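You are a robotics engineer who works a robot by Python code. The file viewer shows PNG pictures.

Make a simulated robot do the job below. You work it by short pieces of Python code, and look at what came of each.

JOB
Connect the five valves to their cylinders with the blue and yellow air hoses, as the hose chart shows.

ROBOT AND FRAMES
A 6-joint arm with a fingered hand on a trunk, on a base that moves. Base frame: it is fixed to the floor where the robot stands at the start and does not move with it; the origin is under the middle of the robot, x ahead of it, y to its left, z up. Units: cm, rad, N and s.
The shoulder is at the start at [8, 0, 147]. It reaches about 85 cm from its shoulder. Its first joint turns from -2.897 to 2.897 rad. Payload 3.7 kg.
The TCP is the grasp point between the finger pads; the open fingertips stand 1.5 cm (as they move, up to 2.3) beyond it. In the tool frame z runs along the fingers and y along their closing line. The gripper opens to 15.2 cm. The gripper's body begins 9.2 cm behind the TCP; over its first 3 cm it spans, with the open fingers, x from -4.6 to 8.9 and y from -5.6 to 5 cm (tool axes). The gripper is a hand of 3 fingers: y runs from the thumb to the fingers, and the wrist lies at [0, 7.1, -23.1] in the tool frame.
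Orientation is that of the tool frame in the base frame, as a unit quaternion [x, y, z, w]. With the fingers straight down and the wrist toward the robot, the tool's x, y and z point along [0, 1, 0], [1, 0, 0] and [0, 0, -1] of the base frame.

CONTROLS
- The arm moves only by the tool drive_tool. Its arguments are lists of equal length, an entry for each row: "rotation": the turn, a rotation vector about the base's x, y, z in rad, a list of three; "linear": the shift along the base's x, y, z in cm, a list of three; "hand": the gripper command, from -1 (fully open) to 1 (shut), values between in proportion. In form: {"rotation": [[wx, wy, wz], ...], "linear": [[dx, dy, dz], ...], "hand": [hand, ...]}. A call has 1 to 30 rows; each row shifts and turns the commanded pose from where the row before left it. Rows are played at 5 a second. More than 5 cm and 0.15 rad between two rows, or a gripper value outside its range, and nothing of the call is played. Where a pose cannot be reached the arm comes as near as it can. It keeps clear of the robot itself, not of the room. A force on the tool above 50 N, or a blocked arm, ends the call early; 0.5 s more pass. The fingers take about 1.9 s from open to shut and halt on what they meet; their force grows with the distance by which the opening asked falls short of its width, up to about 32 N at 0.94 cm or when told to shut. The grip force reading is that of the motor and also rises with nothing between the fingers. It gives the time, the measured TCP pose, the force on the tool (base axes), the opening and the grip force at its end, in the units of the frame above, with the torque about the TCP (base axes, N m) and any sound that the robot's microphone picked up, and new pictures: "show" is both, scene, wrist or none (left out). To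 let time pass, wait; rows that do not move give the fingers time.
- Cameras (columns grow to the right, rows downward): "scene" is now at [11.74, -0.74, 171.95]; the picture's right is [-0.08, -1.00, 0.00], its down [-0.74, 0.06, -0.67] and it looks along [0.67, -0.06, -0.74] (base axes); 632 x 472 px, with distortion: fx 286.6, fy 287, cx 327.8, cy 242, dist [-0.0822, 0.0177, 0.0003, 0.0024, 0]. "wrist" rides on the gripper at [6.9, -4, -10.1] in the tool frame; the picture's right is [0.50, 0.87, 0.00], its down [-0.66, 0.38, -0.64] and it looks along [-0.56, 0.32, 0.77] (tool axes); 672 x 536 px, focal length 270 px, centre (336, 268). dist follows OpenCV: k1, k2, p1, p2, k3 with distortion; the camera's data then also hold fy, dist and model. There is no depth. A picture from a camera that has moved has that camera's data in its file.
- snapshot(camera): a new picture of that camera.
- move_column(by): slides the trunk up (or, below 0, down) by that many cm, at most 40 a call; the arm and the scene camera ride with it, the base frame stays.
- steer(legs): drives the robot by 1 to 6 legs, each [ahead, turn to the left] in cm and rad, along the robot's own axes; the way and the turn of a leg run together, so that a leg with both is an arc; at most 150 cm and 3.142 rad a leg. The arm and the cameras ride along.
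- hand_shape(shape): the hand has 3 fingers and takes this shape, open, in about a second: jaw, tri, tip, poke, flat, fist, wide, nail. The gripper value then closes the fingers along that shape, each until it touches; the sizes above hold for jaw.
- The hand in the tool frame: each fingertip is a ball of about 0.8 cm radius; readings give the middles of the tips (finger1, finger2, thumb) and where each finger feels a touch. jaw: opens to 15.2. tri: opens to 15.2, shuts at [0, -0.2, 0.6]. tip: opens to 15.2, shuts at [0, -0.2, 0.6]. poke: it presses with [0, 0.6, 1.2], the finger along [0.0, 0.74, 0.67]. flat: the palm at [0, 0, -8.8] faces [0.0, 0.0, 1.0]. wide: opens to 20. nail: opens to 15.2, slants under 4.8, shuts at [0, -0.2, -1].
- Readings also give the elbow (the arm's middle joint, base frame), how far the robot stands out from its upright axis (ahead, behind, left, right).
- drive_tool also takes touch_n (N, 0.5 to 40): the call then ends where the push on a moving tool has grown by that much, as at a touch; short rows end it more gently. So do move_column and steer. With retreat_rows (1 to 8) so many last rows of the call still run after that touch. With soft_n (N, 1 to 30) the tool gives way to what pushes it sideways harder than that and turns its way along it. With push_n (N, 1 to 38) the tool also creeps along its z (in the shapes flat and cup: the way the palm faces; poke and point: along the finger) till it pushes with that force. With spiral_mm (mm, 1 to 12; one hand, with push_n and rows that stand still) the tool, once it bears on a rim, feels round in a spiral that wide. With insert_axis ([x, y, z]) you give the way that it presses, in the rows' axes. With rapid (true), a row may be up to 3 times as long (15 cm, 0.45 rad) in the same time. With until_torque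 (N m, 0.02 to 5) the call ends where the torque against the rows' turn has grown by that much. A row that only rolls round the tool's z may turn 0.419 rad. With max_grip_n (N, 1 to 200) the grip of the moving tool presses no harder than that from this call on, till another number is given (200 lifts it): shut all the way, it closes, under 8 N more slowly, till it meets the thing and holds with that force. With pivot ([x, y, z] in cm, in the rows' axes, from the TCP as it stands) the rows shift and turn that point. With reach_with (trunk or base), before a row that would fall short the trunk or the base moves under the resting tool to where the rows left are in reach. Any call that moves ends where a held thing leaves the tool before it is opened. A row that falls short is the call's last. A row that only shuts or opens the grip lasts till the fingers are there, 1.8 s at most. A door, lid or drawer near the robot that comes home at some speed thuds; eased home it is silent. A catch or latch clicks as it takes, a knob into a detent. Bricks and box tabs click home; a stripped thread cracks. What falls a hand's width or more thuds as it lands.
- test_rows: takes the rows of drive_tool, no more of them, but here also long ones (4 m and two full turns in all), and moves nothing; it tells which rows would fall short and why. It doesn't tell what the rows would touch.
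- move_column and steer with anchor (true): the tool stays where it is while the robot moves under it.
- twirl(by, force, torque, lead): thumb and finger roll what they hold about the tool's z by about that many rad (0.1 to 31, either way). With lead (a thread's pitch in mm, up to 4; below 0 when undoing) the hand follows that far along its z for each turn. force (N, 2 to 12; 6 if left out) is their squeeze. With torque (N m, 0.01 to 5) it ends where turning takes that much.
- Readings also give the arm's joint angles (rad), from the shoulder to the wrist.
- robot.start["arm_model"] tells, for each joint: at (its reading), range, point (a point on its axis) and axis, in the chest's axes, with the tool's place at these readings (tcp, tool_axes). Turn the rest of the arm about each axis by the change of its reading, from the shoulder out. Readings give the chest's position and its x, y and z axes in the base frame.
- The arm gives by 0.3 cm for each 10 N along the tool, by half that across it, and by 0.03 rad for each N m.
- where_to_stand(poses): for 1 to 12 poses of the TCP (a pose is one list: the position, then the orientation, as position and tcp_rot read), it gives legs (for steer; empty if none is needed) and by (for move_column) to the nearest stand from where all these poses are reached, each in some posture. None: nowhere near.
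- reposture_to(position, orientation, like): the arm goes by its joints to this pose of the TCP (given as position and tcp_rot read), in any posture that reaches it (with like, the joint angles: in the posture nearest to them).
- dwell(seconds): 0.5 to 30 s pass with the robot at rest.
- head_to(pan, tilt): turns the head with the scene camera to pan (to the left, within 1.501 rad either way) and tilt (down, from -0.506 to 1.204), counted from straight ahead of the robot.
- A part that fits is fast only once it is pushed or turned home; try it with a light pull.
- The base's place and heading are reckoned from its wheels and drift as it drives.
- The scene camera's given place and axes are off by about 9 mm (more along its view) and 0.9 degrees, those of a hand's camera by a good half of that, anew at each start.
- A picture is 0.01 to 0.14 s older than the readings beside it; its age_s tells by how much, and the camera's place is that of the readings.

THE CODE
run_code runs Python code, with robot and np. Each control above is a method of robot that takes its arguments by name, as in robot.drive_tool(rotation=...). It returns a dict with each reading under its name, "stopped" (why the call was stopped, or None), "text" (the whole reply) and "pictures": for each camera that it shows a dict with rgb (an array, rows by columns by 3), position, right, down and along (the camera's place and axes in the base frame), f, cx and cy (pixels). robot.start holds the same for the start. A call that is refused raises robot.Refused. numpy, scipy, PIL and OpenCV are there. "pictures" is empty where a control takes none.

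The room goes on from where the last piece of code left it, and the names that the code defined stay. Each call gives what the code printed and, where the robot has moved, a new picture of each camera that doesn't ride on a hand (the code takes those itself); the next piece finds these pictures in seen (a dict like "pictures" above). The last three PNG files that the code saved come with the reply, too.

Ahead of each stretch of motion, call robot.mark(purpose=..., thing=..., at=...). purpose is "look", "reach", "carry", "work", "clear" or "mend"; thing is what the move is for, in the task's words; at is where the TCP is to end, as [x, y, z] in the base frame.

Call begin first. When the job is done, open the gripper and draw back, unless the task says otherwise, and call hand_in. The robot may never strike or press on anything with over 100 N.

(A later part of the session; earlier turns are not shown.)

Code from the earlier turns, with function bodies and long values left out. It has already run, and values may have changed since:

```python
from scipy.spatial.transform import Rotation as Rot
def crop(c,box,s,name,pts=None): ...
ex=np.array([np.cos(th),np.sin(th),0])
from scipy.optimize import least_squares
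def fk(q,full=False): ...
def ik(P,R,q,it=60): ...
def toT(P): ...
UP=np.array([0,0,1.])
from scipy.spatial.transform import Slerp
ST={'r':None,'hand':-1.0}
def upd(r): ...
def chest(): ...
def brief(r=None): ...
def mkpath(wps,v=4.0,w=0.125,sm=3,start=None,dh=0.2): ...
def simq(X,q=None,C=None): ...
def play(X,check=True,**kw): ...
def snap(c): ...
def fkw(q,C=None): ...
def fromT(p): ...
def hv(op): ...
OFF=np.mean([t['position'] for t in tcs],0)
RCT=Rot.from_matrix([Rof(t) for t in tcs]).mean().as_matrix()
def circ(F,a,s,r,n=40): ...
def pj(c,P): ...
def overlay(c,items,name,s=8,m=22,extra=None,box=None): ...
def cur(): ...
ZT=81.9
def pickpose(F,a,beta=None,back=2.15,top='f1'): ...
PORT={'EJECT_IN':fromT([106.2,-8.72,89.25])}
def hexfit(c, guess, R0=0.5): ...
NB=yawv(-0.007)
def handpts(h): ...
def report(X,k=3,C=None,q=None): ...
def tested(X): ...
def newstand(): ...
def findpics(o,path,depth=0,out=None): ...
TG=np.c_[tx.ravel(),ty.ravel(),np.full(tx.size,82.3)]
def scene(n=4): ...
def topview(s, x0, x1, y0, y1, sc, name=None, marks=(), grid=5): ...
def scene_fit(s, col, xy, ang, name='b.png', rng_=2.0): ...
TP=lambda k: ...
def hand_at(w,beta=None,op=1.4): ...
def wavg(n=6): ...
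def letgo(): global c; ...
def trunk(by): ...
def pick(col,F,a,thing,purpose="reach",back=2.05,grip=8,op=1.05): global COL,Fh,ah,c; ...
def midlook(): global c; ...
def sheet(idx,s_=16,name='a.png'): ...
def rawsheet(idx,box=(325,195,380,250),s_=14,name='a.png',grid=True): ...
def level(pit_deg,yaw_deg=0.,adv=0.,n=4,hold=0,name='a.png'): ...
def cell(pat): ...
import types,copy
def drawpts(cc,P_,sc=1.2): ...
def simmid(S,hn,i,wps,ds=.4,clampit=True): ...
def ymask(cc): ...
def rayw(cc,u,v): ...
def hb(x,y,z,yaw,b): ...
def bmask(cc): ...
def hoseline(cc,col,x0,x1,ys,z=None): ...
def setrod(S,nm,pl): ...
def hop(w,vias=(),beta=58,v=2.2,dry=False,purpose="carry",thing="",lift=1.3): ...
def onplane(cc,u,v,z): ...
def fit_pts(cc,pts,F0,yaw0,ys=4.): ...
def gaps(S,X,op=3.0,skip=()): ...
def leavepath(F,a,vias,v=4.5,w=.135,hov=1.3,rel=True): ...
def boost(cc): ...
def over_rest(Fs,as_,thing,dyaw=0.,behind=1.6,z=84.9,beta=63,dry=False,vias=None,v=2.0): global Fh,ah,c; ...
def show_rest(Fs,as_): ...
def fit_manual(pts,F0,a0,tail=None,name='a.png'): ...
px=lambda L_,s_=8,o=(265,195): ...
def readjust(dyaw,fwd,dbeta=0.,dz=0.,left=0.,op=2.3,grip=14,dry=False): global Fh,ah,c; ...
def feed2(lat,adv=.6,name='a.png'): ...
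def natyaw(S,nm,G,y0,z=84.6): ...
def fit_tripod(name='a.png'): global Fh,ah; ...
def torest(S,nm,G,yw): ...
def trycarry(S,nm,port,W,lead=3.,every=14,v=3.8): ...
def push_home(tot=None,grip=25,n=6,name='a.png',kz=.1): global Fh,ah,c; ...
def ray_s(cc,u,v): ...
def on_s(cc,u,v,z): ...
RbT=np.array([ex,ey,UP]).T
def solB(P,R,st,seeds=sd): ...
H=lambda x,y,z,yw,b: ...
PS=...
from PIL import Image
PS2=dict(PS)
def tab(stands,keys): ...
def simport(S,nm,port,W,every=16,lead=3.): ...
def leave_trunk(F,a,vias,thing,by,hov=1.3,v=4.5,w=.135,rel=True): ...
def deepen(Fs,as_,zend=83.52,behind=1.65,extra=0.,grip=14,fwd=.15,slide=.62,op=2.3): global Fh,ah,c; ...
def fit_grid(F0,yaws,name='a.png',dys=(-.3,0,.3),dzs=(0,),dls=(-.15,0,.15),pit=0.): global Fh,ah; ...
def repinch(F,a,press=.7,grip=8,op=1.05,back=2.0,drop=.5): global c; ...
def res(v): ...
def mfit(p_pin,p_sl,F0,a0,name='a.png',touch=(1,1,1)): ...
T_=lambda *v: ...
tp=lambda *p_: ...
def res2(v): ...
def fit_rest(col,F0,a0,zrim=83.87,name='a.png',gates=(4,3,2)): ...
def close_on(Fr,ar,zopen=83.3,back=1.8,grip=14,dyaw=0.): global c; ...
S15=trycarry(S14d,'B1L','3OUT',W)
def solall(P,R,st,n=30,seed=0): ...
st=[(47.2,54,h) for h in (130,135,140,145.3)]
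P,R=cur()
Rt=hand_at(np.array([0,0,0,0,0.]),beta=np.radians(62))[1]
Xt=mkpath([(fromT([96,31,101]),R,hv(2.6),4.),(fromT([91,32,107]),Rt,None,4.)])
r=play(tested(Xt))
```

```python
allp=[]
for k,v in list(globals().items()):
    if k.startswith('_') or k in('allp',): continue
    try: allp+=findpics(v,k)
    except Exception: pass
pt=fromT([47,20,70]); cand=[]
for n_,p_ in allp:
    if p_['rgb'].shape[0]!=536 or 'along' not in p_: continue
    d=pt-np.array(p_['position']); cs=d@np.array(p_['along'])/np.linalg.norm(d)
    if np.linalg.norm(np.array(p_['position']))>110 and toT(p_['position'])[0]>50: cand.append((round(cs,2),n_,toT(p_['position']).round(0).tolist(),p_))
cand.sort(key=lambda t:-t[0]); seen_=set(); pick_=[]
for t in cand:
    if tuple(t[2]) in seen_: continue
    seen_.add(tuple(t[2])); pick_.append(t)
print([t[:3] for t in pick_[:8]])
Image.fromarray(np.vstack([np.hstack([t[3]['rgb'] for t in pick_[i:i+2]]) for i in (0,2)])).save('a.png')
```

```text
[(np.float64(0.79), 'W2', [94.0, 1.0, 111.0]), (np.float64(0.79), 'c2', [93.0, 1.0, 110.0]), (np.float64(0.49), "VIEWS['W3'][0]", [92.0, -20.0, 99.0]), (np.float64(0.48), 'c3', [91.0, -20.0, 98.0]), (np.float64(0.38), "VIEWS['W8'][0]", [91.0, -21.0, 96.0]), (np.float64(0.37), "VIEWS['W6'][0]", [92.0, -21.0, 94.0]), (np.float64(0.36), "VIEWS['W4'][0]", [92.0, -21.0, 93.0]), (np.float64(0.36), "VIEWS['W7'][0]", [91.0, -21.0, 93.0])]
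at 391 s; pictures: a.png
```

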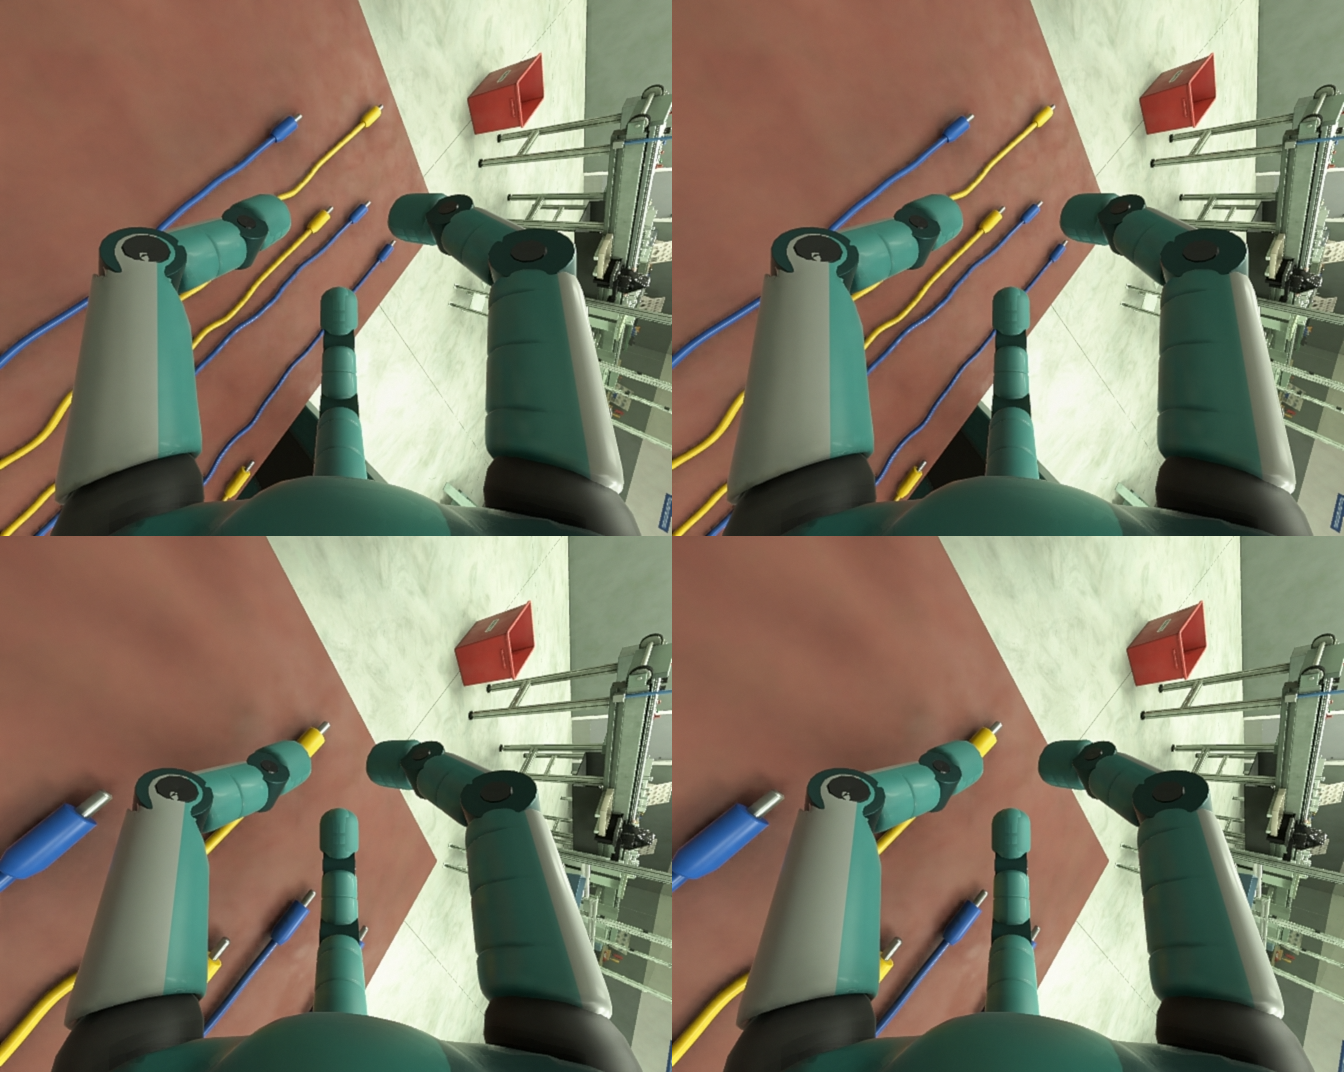

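```python
p_=pick_[1][3]
im=Image.fromarray(boost(p_)['rgb']).crop((220,380,420,500)).resize((1200,720),Image.LANCZOS); im.save('a.png')
def rayT(p_,u,v):
    d=np.array(p_['along'])+(u-p_['cx'])/p_['f']*np.array(p_['right'])+(v-p_['cy'])/p_['f']*np.array(p_['down']); return toT(p_['position']),toT(d)
for uv in ((308,402),(370,478),(300,415),(320,470)):
    o,d=rayT(p_,*uv); print(uv,[ (o+d*(x_-o[0])/d[0]).round(1).tolist() for x_ in (35,41,47,53)])
```

```text
(308, 402) [[35.0, 8.1, 58.3], [41.0, 7.3, 63.6], [47.0, 6.5, 69.0], [53.0, 5.8, 74.3]]
(370, 478) [[35.0, 9.2, 82.0], [41.0, 8.3, 84.9], [47.0, 7.4, 87.9], [53.0, 6.5, 90.8]]
(300, 415) [[35.0, 11.6, 58.7], [41.0, 10.4, 64.0], [47.0, 9.3, 69.3], [53.0, 8.2, 74.6]]
(320, 470) [[35.0, 15.5, 72.2], [41.0, 14.0, 76.1], [47.0, 12.4, 80.0], [53.0, 10.9, 83.9]]
at 391 s; pictures: a.png
```

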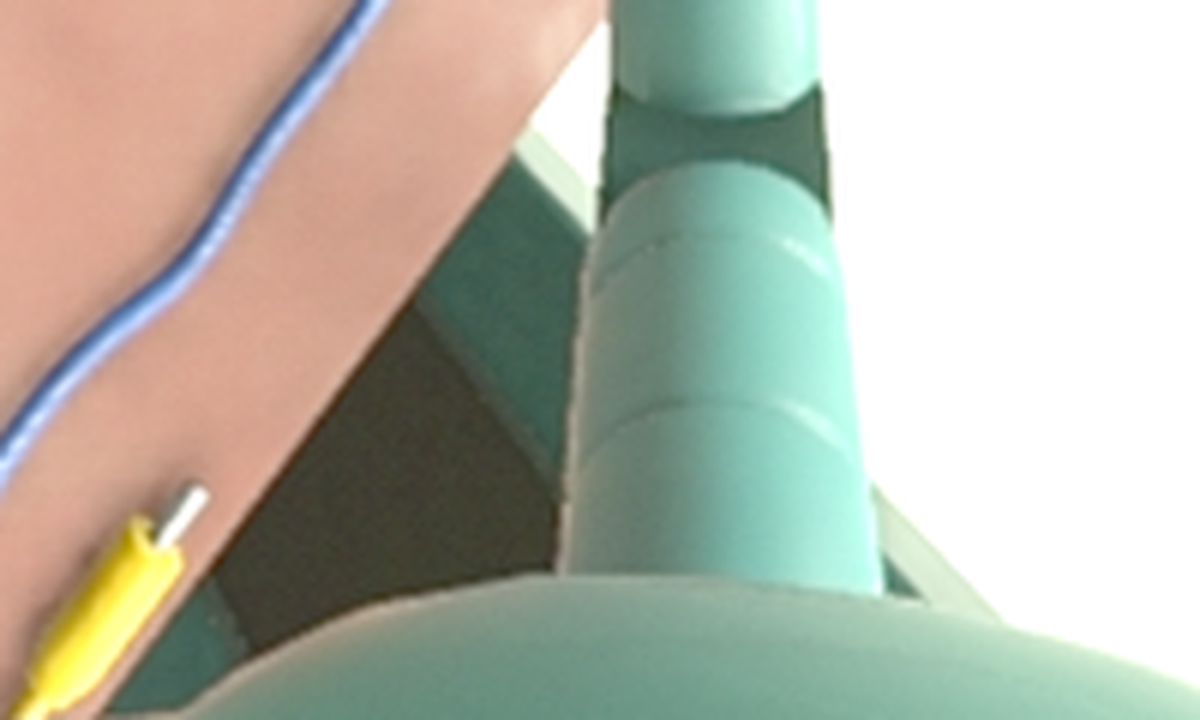

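```python
for uv in ((290,430),(312,460),(256,477),(262,488),(306,406),(318,420),(309,401),(386,483)):
    o,d=rayT(p_,*uv); print(uv,[ (o+d*(x_-o[0])/d[0]).round(1).tolist() for x_ in (25,30,35,40,45)])
```

```text
(290, 430) [[25.0, 18.1, 50.2], [30.0, 16.9, 54.6], [35.0, 15.6, 59.0], [40.0, 14.3, 63.4], [45.0, 13.0, 67.8]]
(312, 460) [[25.0, 18.2, 62.1], [30.0, 16.9, 65.6], [35.0, 15.6, 69.2], [40.0, 14.3, 72.7], [45.0, 13.0, 76.2]]
(256, 477) [[25.0, 32.2, 50.4], [30.0, 29.9, 54.8], [35.0, 27.6, 59.2], [40.0, 25.3, 63.5], [45.0, 23.0, 67.9]]
(262, 488) [[25.0, 32.1, 54.3], [30.0, 29.8, 58.4], [35.0, 27.5, 62.5], [40.0, 25.2, 66.6], [45.0, 22.9, 70.7]]
(306, 406) [[25.0, 10.6, 49.7], [30.0, 9.8, 54.1], [35.0, 9.1, 58.5], [40.0, 8.4, 63.0], [45.0, 7.6, 67.4]]
(318, 420) [[25.0, 10.7, 56.3], [30.0, 9.9, 60.3], [35.0, 9.2, 64.2], [40.0, 8.5, 68.2], [45.0, 7.7, 72.1]]
(309, 401) [[25.0, 9.0, 49.5], [30.0, 8.4, 53.9], [35.0, 7.7, 58.4], [40.0, 7.1, 62.8], [45.0, 6.5, 67.2]]
(386, 483) [[25.0, 9.0, 80.7], [30.0, 8.4, 82.8], [35.0, 7.8, 85.0], [40.0, 7.1, 87.2], [45.0, 6.5, 89.3]]
at 391 s; pictures: none, as the robot has not moved
```

```python
PS2['B4L2']=H(73,49,82.9,76,54)
st=[(47.2,54,140),(47.2,54,145.3),(44,54,140),(44,54,145.3),(44,54,147.8),(41,54,140),(41,54,145.3),(44,50,140),(44,50,145.3)]
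print(st)
def tab(stands,keys):
    for k in keys:
        row=[]
        for st in stands:
            q=solB(*PS2[k],st)
            row.append('      --      ' if q is None else '%5.2f/%3.1f/%4.1f'%(q[1],q[2],q[4]))
        print('%-9s'%k,'|'.join(row))
tab(st,['Y3L','B3L','B3Lrest','Y3LonB3L','edgeY','edgeB94','edgeB82','STOPIN','STOPOUT','Y3R','Y3Rrest','B3R','legR','2IN','2OUT','B4L','B4L2','legB4L','LIFT','B4R','B4R-5','B4R0','1OUT'])
```

```text
[(47.2, 54, 140), (47.2, 54, 145.3), (44, 54, 140), (44, 54, 145.3), (44, 54, 147.8), (41, 54, 140), (41, 54, 145.3), (44, 50, 140), (44, 50, 145.3)]
Y3L       -0.24/1.7/-1.8|-0.19/1.5/-1.7|-0.15/1.7/-1.9|-0.11/1.4/-1.7|-0.07/1.2/-1.6|-0.07/1.6/-1.9|-0.02/1.3/-1.7|-0.10/1.6/-1.8|-0.05/1.3/-1.6
B3L        0.28/1.1/-1.6| 0.39/0.7/-1.4| 0.40/0.9/-1.6|      --      |      --      | 0.54/0.7/-1.5|      --      | 0.46/0.8/-1.5|      --      
B3Lrest   -0.15/1.6/-1.9|-0.09/1.3/-1.8|-0.06/1.5/-2.0| 0.00/1.2/-1.8| 0.05/1.0/-1.7| 0.02/1.4/-2.0| 0.09/1.1/-1.8|-0.02/1.4/-1.9| 0.05/1.1/-1.7
Y3LonB3L   0.11/1.3/-1.4| 0.19/1.0/-1.3| 0.22/1.2/-1.4| 0.32/0.8/-1.3| 0.47/0.4/-1.1| 0.32/1.0/-1.4| 0.50/0.5/-1.2| 0.27/1.1/-1.3| 0.39/0.6/-1.2
edgeY      0.19/1.2/-1.4| 0.28/0.9/-1.2| 0.25/1.1/-1.4| 0.36/0.7/-1.2|      --      | 0.32/1.0/-1.4| 0.47/0.5/-1.2| 0.38/0.9/-1.3|      --      
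edgeB94         --      |      --      |      --      |      --      |      --      |      --      |      --      |      --      |      --      
edgeB82    0.53/0.7/-1.4|      --      |      --      |      --      |      --      |      --      |      --      |      --      |      --      
STOPIN    -0.01/1.6/-0.7| 0.04/1.3/-0.5| 0.08/1.4/-0.7| 0.13/1.2/-0.5| 0.18/1.0/-0.4| 0.17/1.3/-0.7| 0.23/1.0/-0.5| 0.13/1.4/-0.6| 0.18/1.1/-0.4
STOPOUT   -0.05/1.6/-1.0|-0.01/1.4/-0.9| 0.04/1.5/-1.0| 0.09/1.2/-0.8| 0.13/1.1/-0.8| 0.13/1.4/-1.0| 0.19/1.1/-0.8| 0.04/1.5/-0.9| 0.08/1.2/-0.7
Y3R       -0.27/1.7/-1.0|-0.22/1.5/-0.8|-0.25/1.7/-0.9|-0.20/1.5/-0.7|-0.17/1.3/-0.7|-0.22/1.7/-0.8|-0.17/1.5/-0.7|-0.36/1.8/-0.8|-0.31/1.6/-0.7
Y3Rrest   -0.22/1.6/-0.9|-0.16/1.4/-0.8|-0.20/1.6/-0.8|-0.14/1.4/-0.7|-0.09/1.2/-0.6|-0.17/1.6/-0.8|-0.11/1.3/-0.6|-0.30/1.7/-0.8|-0.24/1.4/-0.6
B3R       -0.26/1.7/-0.7|-0.21/1.5/-0.5|-0.21/1.7/-0.7|-0.16/1.4/-0.5|-0.12/1.3/-0.4|-0.15/1.6/-0.7|-0.10/1.4/-0.5|-0.29/1.8/-0.7|-0.24/1.5/-0.5
legR      -0.27/1.7/-0.6|-0.21/1.4/-0.4|-0.19/1.6/-0.6|-0.13/1.4/-0.4|-0.09/1.2/-0.3|-0.11/1.6/-0.6|-0.06/1.3/-0.4|-0.24/1.7/-0.6|-0.18/1.4/-0.4
2IN        0.24/1.1/-1.3| 0.36/0.7/-1.2| 0.33/1.0/-1.3| 0.57/0.3/-1.1|      --      | 0.44/0.8/-1.2|      --      | 0.24/1.1/-1.2| 0.37/0.7/-1.1
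2OUT       0.19/1.4/-1.5| 0.23/1.2/-1.4| 0.27/1.3/-1.4| 0.32/1.0/-1.3| 0.36/0.8/-1.2| 0.35/1.2/-1.4| 0.42/0.9/-1.2| 0.20/1.4/-1.4| 0.23/1.2/-1.3
B4L             --      |      --      |      --      |      --      | 0.15/1.0/-1.9|      --      |      --      |      --      |      --      
B4L2            --      |      --      |      --      |      --      | 0.20/0.9/-1.9|      --      | 0.23/1.0/-2.0|      --      |      --      
legB4L          --      | 0.30/0.8/-1.9|      --      | 0.44/0.6/-1.8|      --      | 0.41/0.9/-2.0|      --      |      --      | 0.34/0.8/-1.8
LIFT       0.05/2.1/-1.5|-0.00/1.9/-1.4| 0.13/2.0/-1.5| 0.08/1.8/-1.4| 0.07/1.8/-1.3| 0.21/1.9/-1.5| 0.17/1.7/-1.3| 0.11/2.0/-1.4| 0.06/1.9/-1.3
B4R       -0.10/1.6/-0.9|-0.05/1.3/-0.7|-0.06/1.6/-0.8|-0.01/1.3/-0.6| 0.03/1.1/-0.5|-0.02/1.5/-0.8| 0.03/1.2/-0.6|-0.17/1.7/-0.8|-0.12/1.4/-0.6
B4R-5      0.49/0.8/-0.7|      --      | 0.54/0.7/-0.6|      --      |      --      | 0.61/0.5/-0.5|      --      | 0.36/1.0/-0.7| 0.53/0.5/-0.4
B4R0            --      |      --      |      --      |      --      |      --      |      --      |      --      |      --      |      --      
1OUT       0.09/1.6/-1.4| 0.12/1.3/-1.3| 0.17/1.4/-1.4| 0.21/1.2/-1.2| 0.24/1.0/-1.2| 0.26/1.3/-1.3| 0.30/1.1/-1.2| 0.12/1.5/-1.3| 0.15/1.3/-1.2
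at 391 s; pictures: none, as the robot has not moved
```

```python
robot.mark(purpose="reach",thing="the left stand, for the hoses of valves 1 and 2",at=fromT([91,65.8,107]).tolist())
r=upd(robot.steer(legs=[[-6,1.5],[36.2,0]])); newstand(); brief(); print(r['robot x, y, heading'],toT(np.r_[r['robot x, y, heading'][:2],0]))
sM=scene(); Image.fromarray(sM['rgb']).resize((1264,944),Image.LANCZOS).save('a.png'); cM=snap('wrist'); Image.fromarray(cM['rgb']).save('b.png')
```

```text
t 397.7 stop None P [58.42, 86.51, 106.98] F [-0.6, 0.0, -0.8] w 2.76 ff 0.1 q [-0.318, -0.213, 0.0, 2.51, 0.379, -1.494, 1.157] chest z 140.38
   fingertips [[1.91, 1.08, 0.56], [-1.78, 1.07, 0.64], [0.02, -2.22, 0.57]]
[56.45, 40.86, 1.265] [45.65 52.65  0.  ]
at 398 s; pictures: scene, a.png, b.png
```

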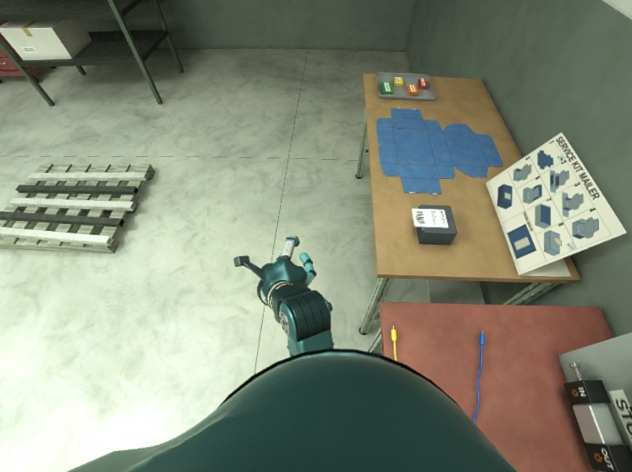

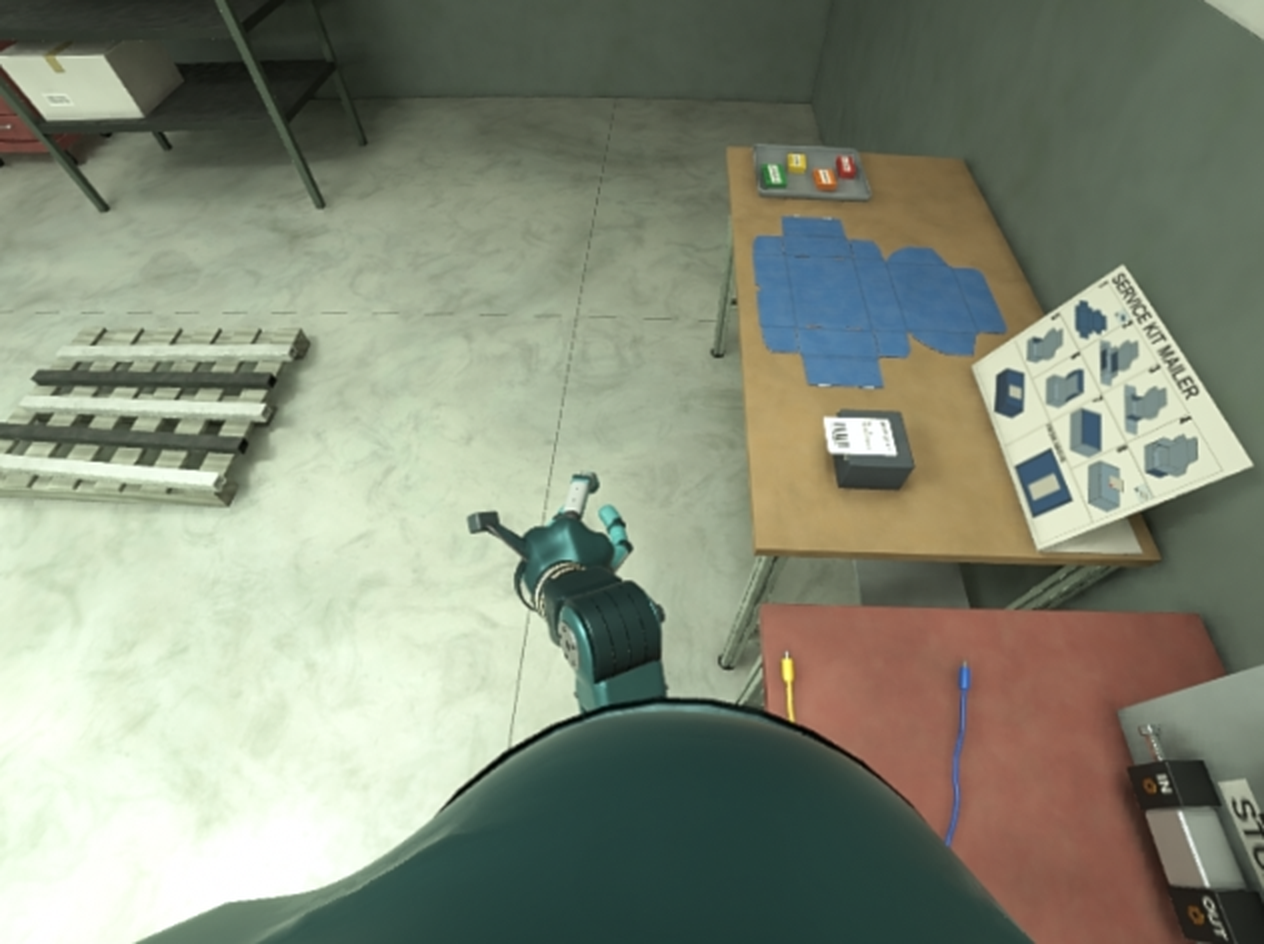

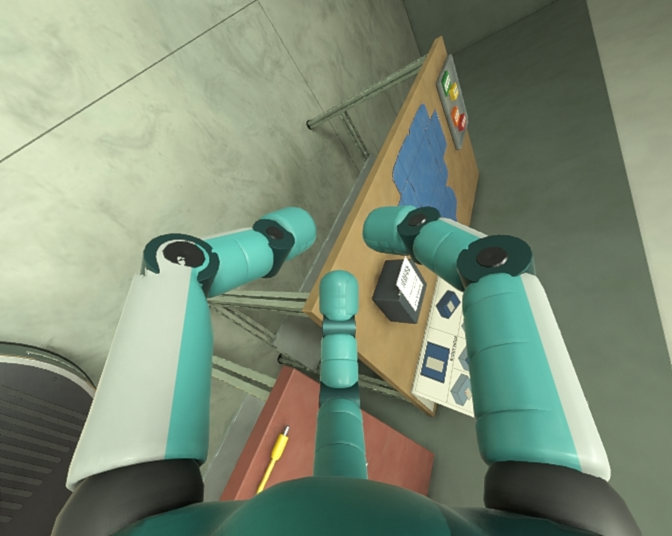

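```python
r=upd(robot.steer(legs=[[2.4,-1.495]])); newstand(); brief(); print(r['robot x, y, heading'],toT(np.r_[r['robot x, y, heading'][:2],0]))
C,Rb=chest(); s=scene(); topview(s,58,112,-36,108,10,'a.png'); c=wavg(4); Image.fromarray(c['rgb']).save('b.png')
```

```text
t 401.6 stop None P [103.83, 43.3, 106.97] F [-0.2, -0.7, -1.0] w 2.76 ff 0.0 q [-0.319, -0.213, 0.0, 2.51, 0.379, -1.492, 1.157] chest z 140.31
   fingertips [[1.91, 1.08, 0.56], [-1.78, 1.07, 0.64], [0.02, -2.22, 0.57]]
[58.14, 41.75, -0.232] [47.09 53.91  0.  ]
at 402 s; pictures: scene, a.png, b.png
```

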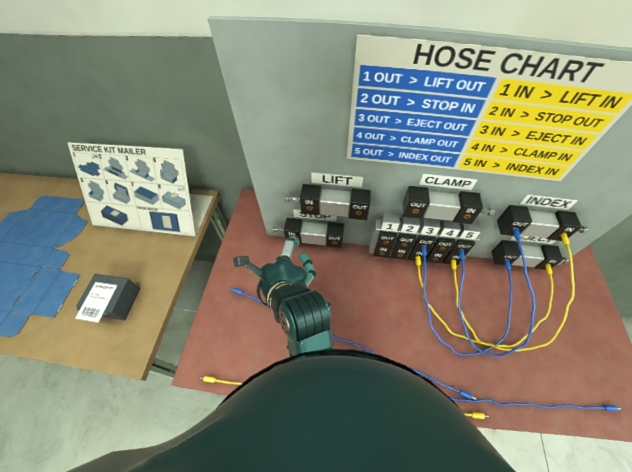

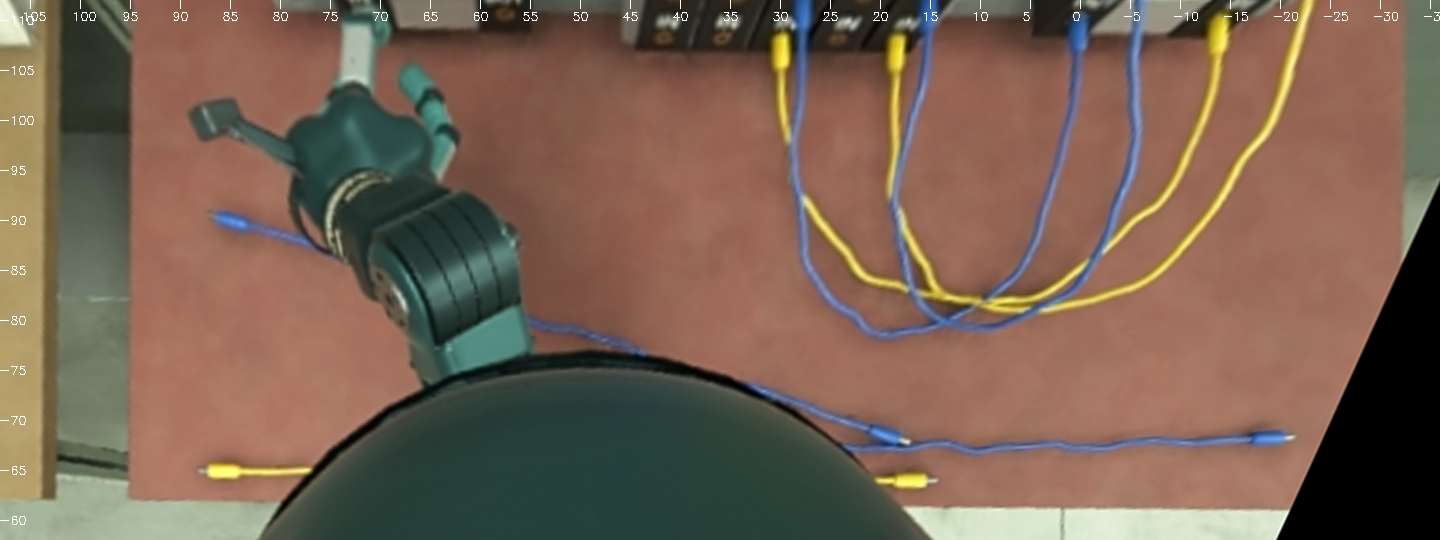

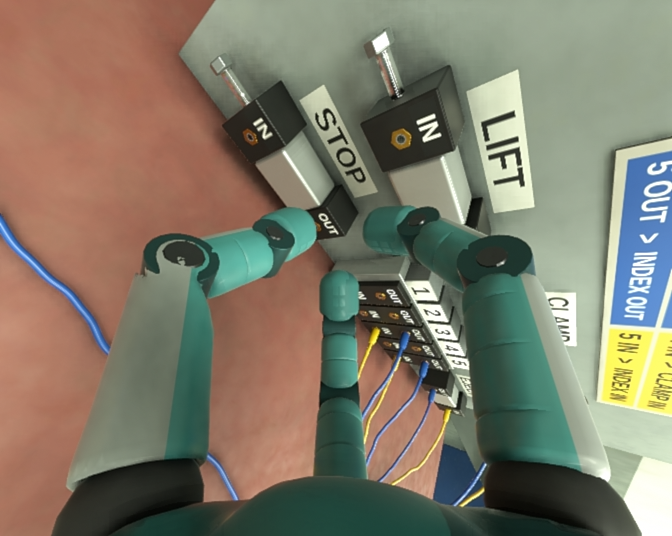

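```python
print({k:TP(k).round(2).tolist() for k in PORT})
ks=[k for k in ('LIFT_IN','STOP_IN','STOP_OUT','2OUT','2IN') if k in PORT]
for k in ks: print(k,pj(c,PORT[k])[0].round(1), toT(hexfit(c,PORT[k],.9)-PORT[k]).round(2))
overlay(c,[],'a.png',4,box=(200,90,470,350),extra=[circ(PORT[k],NB,0,.45) for k in PORT])
def tri2(a1,uv1,a2,uv2):
    d1=ray_s(a1,*uv1); d2=ray_s(a2,*uv2); o1=np.array(a1['position']); o2=np.array(a2['position']); t=np.linalg.lstsq(np.c_[d1,-d2],o2-o1,rcond=None)[0]; return toT((o1+t[0]*d1+o2+t[1]*d2)/2),np.linalg.norm(o1+t[0]*d1-o2-t[1]*d2)
crop(sM,(350,250,430,330),10,'b.png'); crop(s,(120,345,200,405),10,'c.png')
```

```text
{'EJECT_IN': [106.2, -8.72, 89.25], 'LIFT_IN': [106.74, 63.64, 104.6], 'LIFT_OUT': [106.65, 50.72, 104.6], 'STOP_IN': [106.79, 69.58, 89.25], 'STOP_OUT': [106.69, 56.66, 89.25], 'CLAMP_OUT': [106.54, 37.04, 107.58], 'CLAMP_IN': [106.45, 24.12, 107.58], 'INDEX_OUT': [106.42, 10.15, 104.72], 'INDEX_IN': [106.34, -2.8, 104.72], 'EJECT_OUT': [106.3, 4.21, 89.25], '1OUT': [106.58, 41.9, 92.17], '2OUT': [106.54, 36.35, 92.17], '3OUT': [106.5, 30.8, 92.17], '4OUT': [106.46, 25.15, 92.17], '5OUT': [106.42, 19.53, 92.17], '1IN': [106.58, 41.9, 86.02], '2IN': [106.54, 36.35, 86.02], '3IN': [106.5, 30.8, 86.02], '4IN': [106.46, 25.15, 86.02], '5IN': [106.42, 19.53, 86.02]}
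LIFT_IN [404.1 146.6] [ 0.01  0.72 -0.06]
STOP_IN [256.7 142.9] [ 0.01  0.82 -0.38]
STOP_OUT [318.9 230.4] [ 0.01  0.82 -0.08]
2OUT [394.6 317.3] [ 0.    0.26 -0.2 ]
2IN [364.8 314.6] [0.   0.62 0.04]
at 402 s; pictures: a.png, b.png, c.png
```

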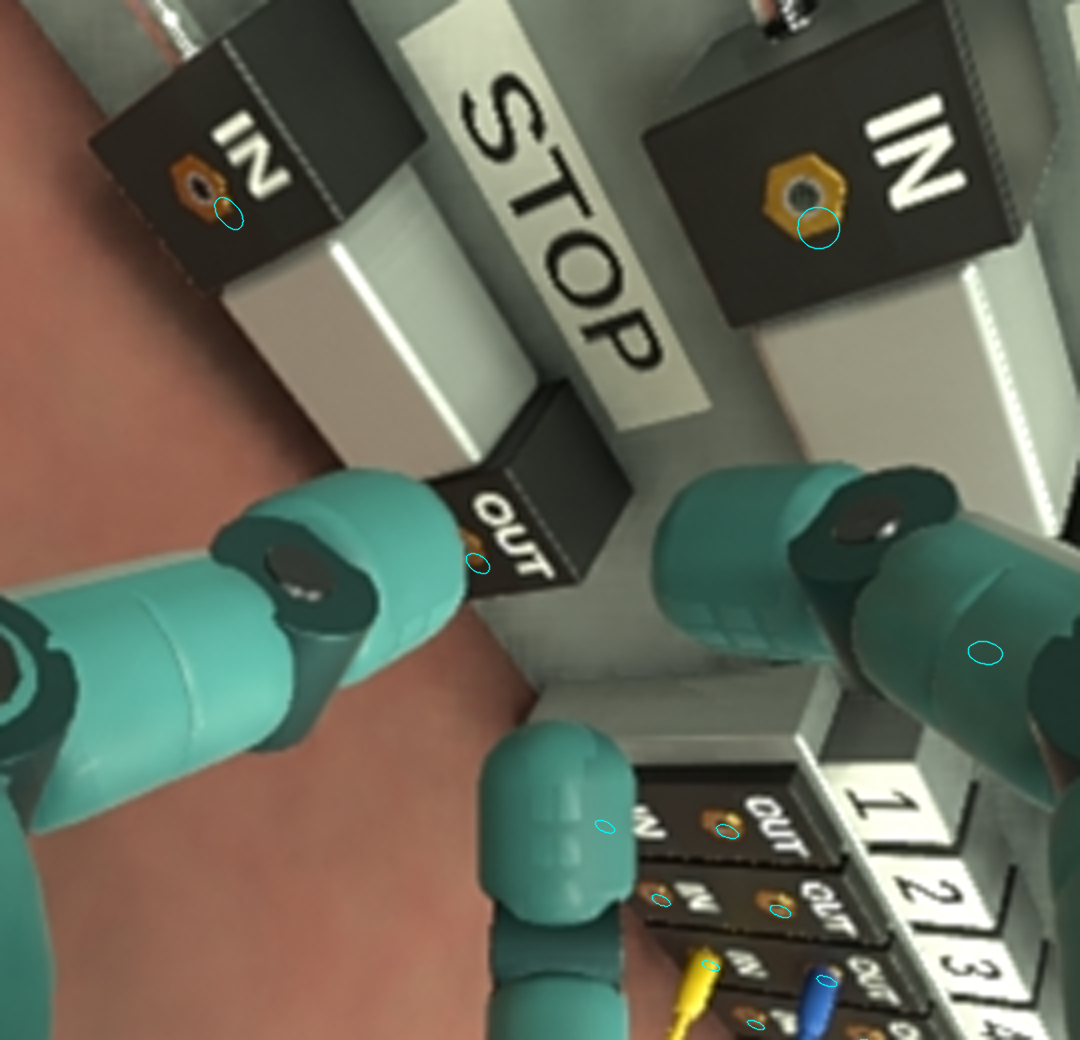

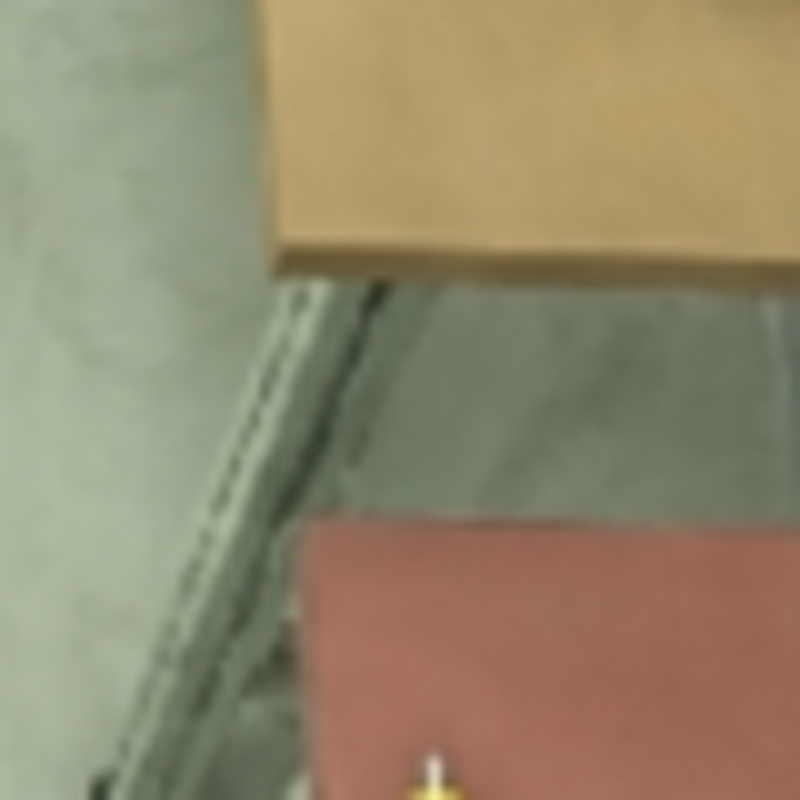

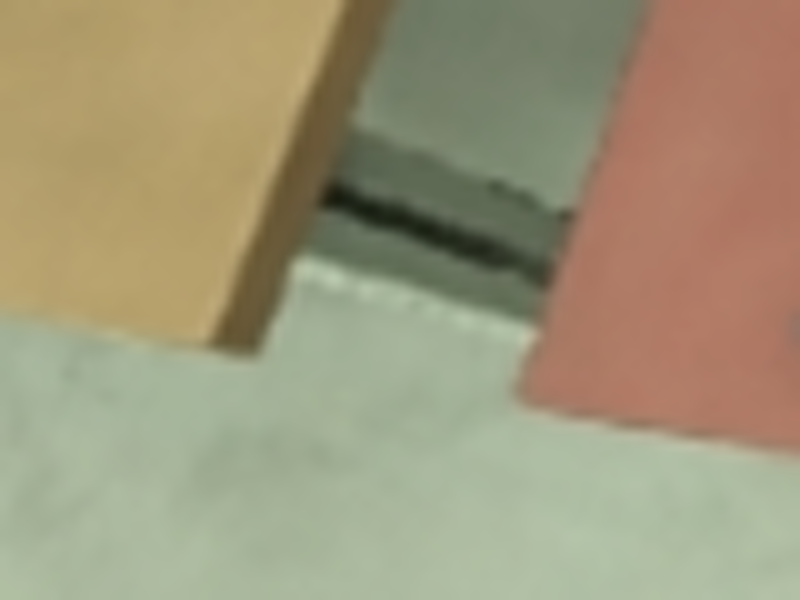

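```python
print('neighbour corner',tri2(sM,(350+27.5-.5,250+24.0-.5),s,(120+21-.5,345+34.6-.5)))
print('own corner',tri2(sM,(350+30-.5,250+51.7-.5),s,(120+51.6-.5,345+40.4-.5)))
uvp={'STOP_IN':px([(200,188)],4,(200,90))[0],'LIFT_IN':px([(804,195)],4,(200,90))[0],'1OUT':px([(720,824)],4,(200,90))[0],'2OUT':px([(775,905)],4,(200,90))[0],'2IN':px([(654,894)],4,(200,90))[0]}
ks=list(uvp); P_=np.array([PORT[k] for k in ks]); uv=np.array([uvp[k] for k in ks])
o_=least_squares(lambda d:(pj(c,P_+d)-uv).ravel(),np.zeros(3)); print(toT(o_.x),o_.fun.round(1))
o2=least_squares(lambda d:(pj(c,P_+fromT([d[0],d[1],0]))-uv).ravel(),np.zeros(2)); print(o2.x,o2.fun.round(1))
for nm,col,xy,yw in (('B3L','B',(90.6,86.5),73),('Y3L','Y',(65,87.4),90),('B3R','B',(68,18.3),-107),('Y3R','Y',(63.9,15.5),-90),('B4R','B',(68.2,-20.3),-88)):
    print(nm,end=' '); globals()['F'+nm],globals()['a'+nm]=scene_fit(s,col,xy,yw,name=None)
```

```text
neighbour corner (array([ 62.63, 111.06,  70.82]), np.float64(0.031966048194357985))
own corner (array([62.4 , 99.48, 73.86]), np.float64(0.01513478764431428))
[-0.34  0.89  0.16] [ 0.6 -0.3  0.2 -0.2 -0.4  0.1 -0.6  0.3 -0.5  0.3]
[-0.19  0.82] [ 1.1  0.2 -0.7  0.4 -0.8 -0.4 -1.  -0.3 -0.7 -0.2]
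B3L scene plug [90.34 86.29] 74.1 cost 0.031
Y3L scene plug [64.98 87.08] 88.8 cost 0.017
B3R scene plug [67.94 18.15] -112.3 cost 0.107
Y3R scene plug [64.01 15.52] -89.5 cost 0.03
B4R scene plug [ 68.29 -20.4 ] -87.5 cost 0.025
at 402 s; pictures: none, as the robot has not moved
```

```python
dS=fromT([-.25,.85,0.])
PORT0={k:v.copy() for k,v in PORT.items()}
for k in PORT: PORT[k]=PORT0[k]+dS
S16=copy.deepcopy(S15); S16.x+=toT(dS)
for i in S16.fix: S16.fix[i]=S16.fix[i]+toT(dS)
print(TG.shape,TG.min(0),TG.max(0)); TGW=np.array([fromT(p_) for p_ in TG])
print(cell('viewscore(')[-1][1][-1500:])
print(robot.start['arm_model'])
```

```text
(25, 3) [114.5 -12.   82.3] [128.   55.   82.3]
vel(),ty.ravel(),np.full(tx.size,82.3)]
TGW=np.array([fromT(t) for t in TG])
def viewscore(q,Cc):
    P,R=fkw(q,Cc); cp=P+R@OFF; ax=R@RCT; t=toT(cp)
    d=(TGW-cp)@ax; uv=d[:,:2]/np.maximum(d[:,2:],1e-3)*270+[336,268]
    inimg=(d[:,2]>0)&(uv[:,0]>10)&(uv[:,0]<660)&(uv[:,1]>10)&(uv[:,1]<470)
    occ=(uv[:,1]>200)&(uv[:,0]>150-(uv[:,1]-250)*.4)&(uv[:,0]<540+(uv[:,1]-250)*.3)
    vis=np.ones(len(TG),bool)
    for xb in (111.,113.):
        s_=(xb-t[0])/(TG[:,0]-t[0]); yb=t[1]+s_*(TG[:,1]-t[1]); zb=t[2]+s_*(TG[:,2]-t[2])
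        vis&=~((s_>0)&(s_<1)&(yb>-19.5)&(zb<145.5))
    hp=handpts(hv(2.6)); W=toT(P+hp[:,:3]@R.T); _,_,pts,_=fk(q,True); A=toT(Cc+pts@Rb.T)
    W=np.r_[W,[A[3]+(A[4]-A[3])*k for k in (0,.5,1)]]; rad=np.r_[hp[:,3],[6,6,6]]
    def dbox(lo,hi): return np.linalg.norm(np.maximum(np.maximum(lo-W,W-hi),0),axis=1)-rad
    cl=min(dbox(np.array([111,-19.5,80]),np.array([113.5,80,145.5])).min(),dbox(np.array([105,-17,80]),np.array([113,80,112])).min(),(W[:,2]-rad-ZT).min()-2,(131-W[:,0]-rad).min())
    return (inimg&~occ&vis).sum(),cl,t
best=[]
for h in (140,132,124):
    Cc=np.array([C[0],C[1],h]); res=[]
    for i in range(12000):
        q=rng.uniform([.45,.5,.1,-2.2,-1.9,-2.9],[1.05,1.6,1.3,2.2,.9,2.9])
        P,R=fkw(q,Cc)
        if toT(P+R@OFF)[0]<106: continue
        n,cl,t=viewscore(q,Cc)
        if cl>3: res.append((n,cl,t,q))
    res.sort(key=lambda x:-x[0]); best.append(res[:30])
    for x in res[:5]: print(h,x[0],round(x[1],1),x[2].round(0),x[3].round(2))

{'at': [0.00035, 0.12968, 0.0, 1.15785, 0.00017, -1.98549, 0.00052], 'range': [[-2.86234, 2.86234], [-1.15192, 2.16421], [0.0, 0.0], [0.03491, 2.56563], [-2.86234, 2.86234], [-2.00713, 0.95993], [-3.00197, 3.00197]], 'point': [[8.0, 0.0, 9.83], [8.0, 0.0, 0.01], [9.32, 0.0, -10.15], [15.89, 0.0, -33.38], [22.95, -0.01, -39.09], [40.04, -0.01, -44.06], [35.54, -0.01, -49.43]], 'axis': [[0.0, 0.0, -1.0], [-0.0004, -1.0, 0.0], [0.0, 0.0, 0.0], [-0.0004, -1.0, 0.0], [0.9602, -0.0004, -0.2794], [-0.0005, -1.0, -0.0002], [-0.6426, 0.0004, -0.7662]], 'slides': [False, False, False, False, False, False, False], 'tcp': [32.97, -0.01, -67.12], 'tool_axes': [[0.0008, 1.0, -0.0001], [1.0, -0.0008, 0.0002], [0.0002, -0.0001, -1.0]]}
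at 402 s; pictures: none, as the robot has not moved
```

```python
tx,ty=np.meshgrid([114.5,118,122,126,129],[-15,5,25,45,65]); TG=np.c_[tx.ravel(),ty.ravel(),np.full(tx.size,82.3)]; TGW=np.array([fromT(t) for t in TG])
def viewscore(q,Cc):
    P,R=fkw(q,Cc); cp=P+R@OFF; ax=R@RCT; t=toT(cp)
    d=(TGW-cp)@ax; uv=d[:,:2]/np.maximum(d[:,2:],1e-3)*270+[336,268]
    inimg=(d[:,2]>0)&(uv[:,0]>10)&(uv[:,0]<660)&(uv[:,1]>10)&(uv[:,1]<470)
    occ=(uv[:,1]>200)&(uv[:,0]>150-(uv[:,1]-250)*.4)&(uv[:,0]<540+(uv[:,1]-250)*.3)
    vis=np.ones(len(TG),bool)
    for xb in (112.,113.5):
        s_=(xb-t[0])/(TG[:,0]-t[0]); yb=t[1]+s_*(TG[:,1]-t[1]); zb=t[2]+s_*(TG[:,2]-t[2])
        vis&=~((s_>0)&(s_<1)&(yb<80.5)&(zb<145.5))
    hp=handpts(hv(2.6)); W=toT(P+hp[:,:3]@R.T); _,_,pts,_=fk(q,True); A=toT(Cc+pts@Rb.T)
    W=np.r_[W,[A[3]+(A[4]-A[3])*k for k in (0,.5,1)]]; rad=np.r_[hp[:,3],[6,6,6]]
    def dbox(lo,hi): return np.linalg.norm(np.maximum(np.maximum(lo-W,W-hi),0),axis=1)-rad
    cl=min(dbox(np.array([111,-19.5,80]),np.array([113.5,81,145.5])).min(),dbox(np.array([105,-17,80]),np.array([113,80,112])).min(),(W[:,2]-rad-ZT).min()-2,(130-W[:,0]-rad).min(),dbox(np.array([100,104,70]),np.array([131,140,112])).min())
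    return (inimg&~occ&vis).sum(),cl,t
q0=np.delete(ST['r']['joint angles'],2); print(q0,toT(C)); rng=np.random.default_rng(1); best={}
for h in (140.3,135):
    Cc=np.array([C[0],C[1],h]); res=[]
    for i in range(25000):
        q=rng.uniform([-.9,.4,.4,-1.0,-1.9,-1.5],[-.3,1.4,1.8,1.8,-.35,2.5])
        P,R=fkw(q,Cc)
        if toT(P+R@OFF)[0]<110: continue
        n,cl,t=viewscore(q,Cc)
        if cl>3: res.append((n,cl,t,q,toT(P)))
    res.sort(key=lambda x:-x[0]); best[h]=res[:30]
    for x in res[:8]: print(h,x[0],round(x[1],1),x[2].round(0),x[3].round(2),x[4].round(0))
```

```text
[-0.32 -0.21  2.51  0.38 -1.49  1.16] [ 47.39  54.2  140.31]
140.3 17 5.4 [113.  99. 135.] [-0.63  1.35  0.77  0.36 -1.55  2.18] [109.  94. 124.]
140.3 15 11.0 [111. 102. 135.] [-0.81  1.4   0.59 -0.08 -1.33  2.49] [107.  97. 124.]
140.3 15 7.8 [115.  96. 129.] [-0.67  1.11  0.97  0.07 -1.25  2.4 ] [112.  93. 117.]
140.3 14 7.1 [111. 100. 130.] [-0.84  1.34  0.52 -0.4  -1.42  2.3 ] [109.  90. 122.]
140.3 14 4.6 [113.  97. 110.] [-0.71  1.    0.47 -0.04 -0.73  2.32] [111.  92.  99.]
140.3 13 4.1 [117.  91. 145.] [-0.57  1.3   1.09  0.17 -1.41  2.4 ] [115.  90. 133.]
140.3 12 3.1 [114.  92. 110.] [-0.6   1.02  0.58  0.21 -1.1   2.26] [109.  87. 100.]
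140.3 12 5.3 [114.  94. 119.] [-0.59  0.84  1.06  0.26 -1.04  1.88] [115.  90. 107.]
135 24 4.5 [118.  95. 123.] [-0.62  1.35  0.48  0.1  -1.24  2.28] [113.  90. 112.]
135 17 5.6 [112.  97. 115.] [-0.65  1.24  0.55  0.25 -1.43  2.19] [107.  91. 106.]
135 13 5.1 [116.  93. 125.] [-0.63  1.19  0.89  0.1  -1.34  2.49] [112.  91. 114.]
135 12 9.5 [115.  98. 134.] [-0.74  1.16  0.94 -0.29 -0.94  2.43] [118.  94. 122.]
135 12 4.6 [114.  96. 108.] [-0.67  0.85  0.71 -0.05 -0.57  2.07] [116.  91.  96.]
135 12 5.1 [111.  97. 126.] [-0.75  1.28  0.81 -0.19 -1.65  2.11] [109.  88. 118.]
135 12 3.1 [115.  92. 113.] [-0.63  0.85  1.03 -0.02 -1.01  2.26] [114.  88. 101.]
135 12 5.9 [111.  98. 126.] [-0.78  1.37  0.63 -0.2  -1.64  2.13] [108.  89. 119.]
at 402 s; pictures: none, as the robot has not moved
```

```python
Cc=np.array([C[0],C[1],135.]); qb=best[135][0][3]; qp=solB(*pickpose(FB3L,aB3L),(47.2,54,135)); print(qp)
def sc_(q):
    n,cl,t=viewscore(q,Cc); return n-3*max(0,4.5-cl)-1.0*(np.abs(q-q0).sum()+np.abs(q-qp).sum())-50*max(0,.55-q[2])
b_=sc_(qb)
for i in range(6000):
    q=qb+rng.normal(size=6)*rng.choice([.02,.06,.12])
    v_=sc_(q)
    if v_>b_: b_,qb=v_,q
print(qb,viewscore(qb,Cc)); Pl,Rl=fkw(qb,Cc); print(toT(Pl),toT(Rl[:,2]))
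```

```text
[-0.34  0.25  1.37  0.77 -1.81 -0.08]
[-0.63  1.16  0.87  0.17 -1.55  2.27] (np.int64(25), np.float64(4.544604845871424), array([113.47,  94.18, 119.85]))
[108.48  88.33 109.74] [ 0.22 -0.27 -0.94]
at 402 s; pictures: none, as the robot has not moved
```

```python
robot.mark(purpose="look",thing="the three missing hoses, behind the board",at=Pl.tolist())
Pl=Pl+fromT([1.3,.6,0])
P,R=cur(); sl=Slerp([0,1],Rot.from_matrix([R,Rl]))
X=mkpath([(fromT([100,84,107]),sl(.6).as_matrix(),None,4.5),(Pl,Rl,None,4.)],w=.135,start=(P-5.3*UP,R))
qs,es=simq(X,C=Cc); cl=np.array([viewscore(q,Cc)[1] for q in qs]); print(np.c_[qs,es,cl][::2]); assert es.max()<.1 and cl.min()>3.5
trunk(-5.3); C,Rb=chest()
X=mkpath([(fromT([100,84,107]),sl(.6).as_matrix(),None,4.5),(Pl,Rl,None,4.)],w=.135)
r=play(tested(X)); brief(); c=wavg(4); cBack=c
Image.fromarray(boost(c)['rgb']).resize((1344,1072),Image.LANCZOS).save('a.png'); Image.fromarray(c['rgb']).resize((1344,1072),Image.LANCZOS).save('b.png')
```

```text
[[-0.32 -0.22  2.51  0.38 -1.5   1.15  0.   11.4 ]
 [-0.49 -0.03  2.45  0.23 -1.63  1.42  0.    9.47]
 [-0.66  0.34  2.19  0.1  -1.8   1.77  0.    5.67]
 [-0.7   0.66  1.77  0.08 -1.8   2.02  0.    2.41]
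 [-0.65  0.99  1.2   0.14 -1.65  2.2   0.    4.27]
 [-0.62  1.23  0.7   0.17 -1.45  2.25  0.    4.57]]
Traceback (most recent call last):
  File "code321", line 6, in <module>
    qs,es=simq(X,C=Cc); cl=np.array([viewscore(q,Cc)[1] for q in qs]); print(np.c_[qs,es,cl][::2]); assert es.max()<.1 and cl.min()>3.5
                                                                                                           ^^^^^^^^^^^^^^^^^^^^^^^^^^^^
AssertionError
at 402 s; pictures: none, as the robot has not moved
```

```python
wl=[(fromT([98,87,107]),sl(.6).as_matrix(),None,4.5),(Pl,Rl,None,4.)]
X=mkpath(wl,w=.135,start=(P-5.3*UP,R))
qs,es=simq(X,C=Cc); cl=np.array([viewscore(q,Cc)[1] for q in qs]); print(np.c_[qs,es,cl][::2]); assert es.max()<.1 and cl.min()>3.5
trunk(-5.3); C,Rb=chest()
X=mkpath(wl,w=.135)
r=play(tested(X)); brief(); c=wavg(4); cBack=c
Image.fromarray(c['rgb']).resize((1344,1072),Image.LANCZOS).save('b.png')
```

```text
[[-0.32 -0.22  2.51  0.38 -1.5   1.15  0.   11.4 ]
 [-0.5  -0.05  2.47  0.23 -1.61  1.41  0.   10.07]
 [-0.7   0.27  2.25  0.07 -1.77  1.75  0.    7.48]
 [-0.78  0.57  1.9   0.03 -1.8   2.    0.    5.52]
 [-0.72  0.85  1.46  0.08 -1.73  2.16  0.    5.62]
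 [-0.64  1.14  0.89  0.16 -1.53  2.24  0.    5.07]]
t 402.9 stop None P [103.91, 43.38, 101.74] F [0.1, -0.3, 0.0] w 2.76 ff 0.1 q [-0.319, -0.215, 0.0, 2.508, 0.377, -1.489, 1.157] chest z 134.99
   fingertips [[1.91, 1.08, 0.56], [-1.78, 1.07, 0.64], [0.02, -2.22, 0.57]]
t 405.5 stop None P [127.01, 61.66, 109.89] F [0.6, -0.4, 0.3] w 2.76 ff 0.0 q [-0.625, 1.232, 0.0, 0.703, 0.176, -1.454, 2.248] chest z 134.99
   fingertips [[1.91, 1.08, 0.56], [-1.78, 1.07, 0.64], [0.02, -2.22, 0.57]]
   joints allow a turn about the tool's z of [0.698, -0.175]
at 405 s; pictures: scene, b.png
```

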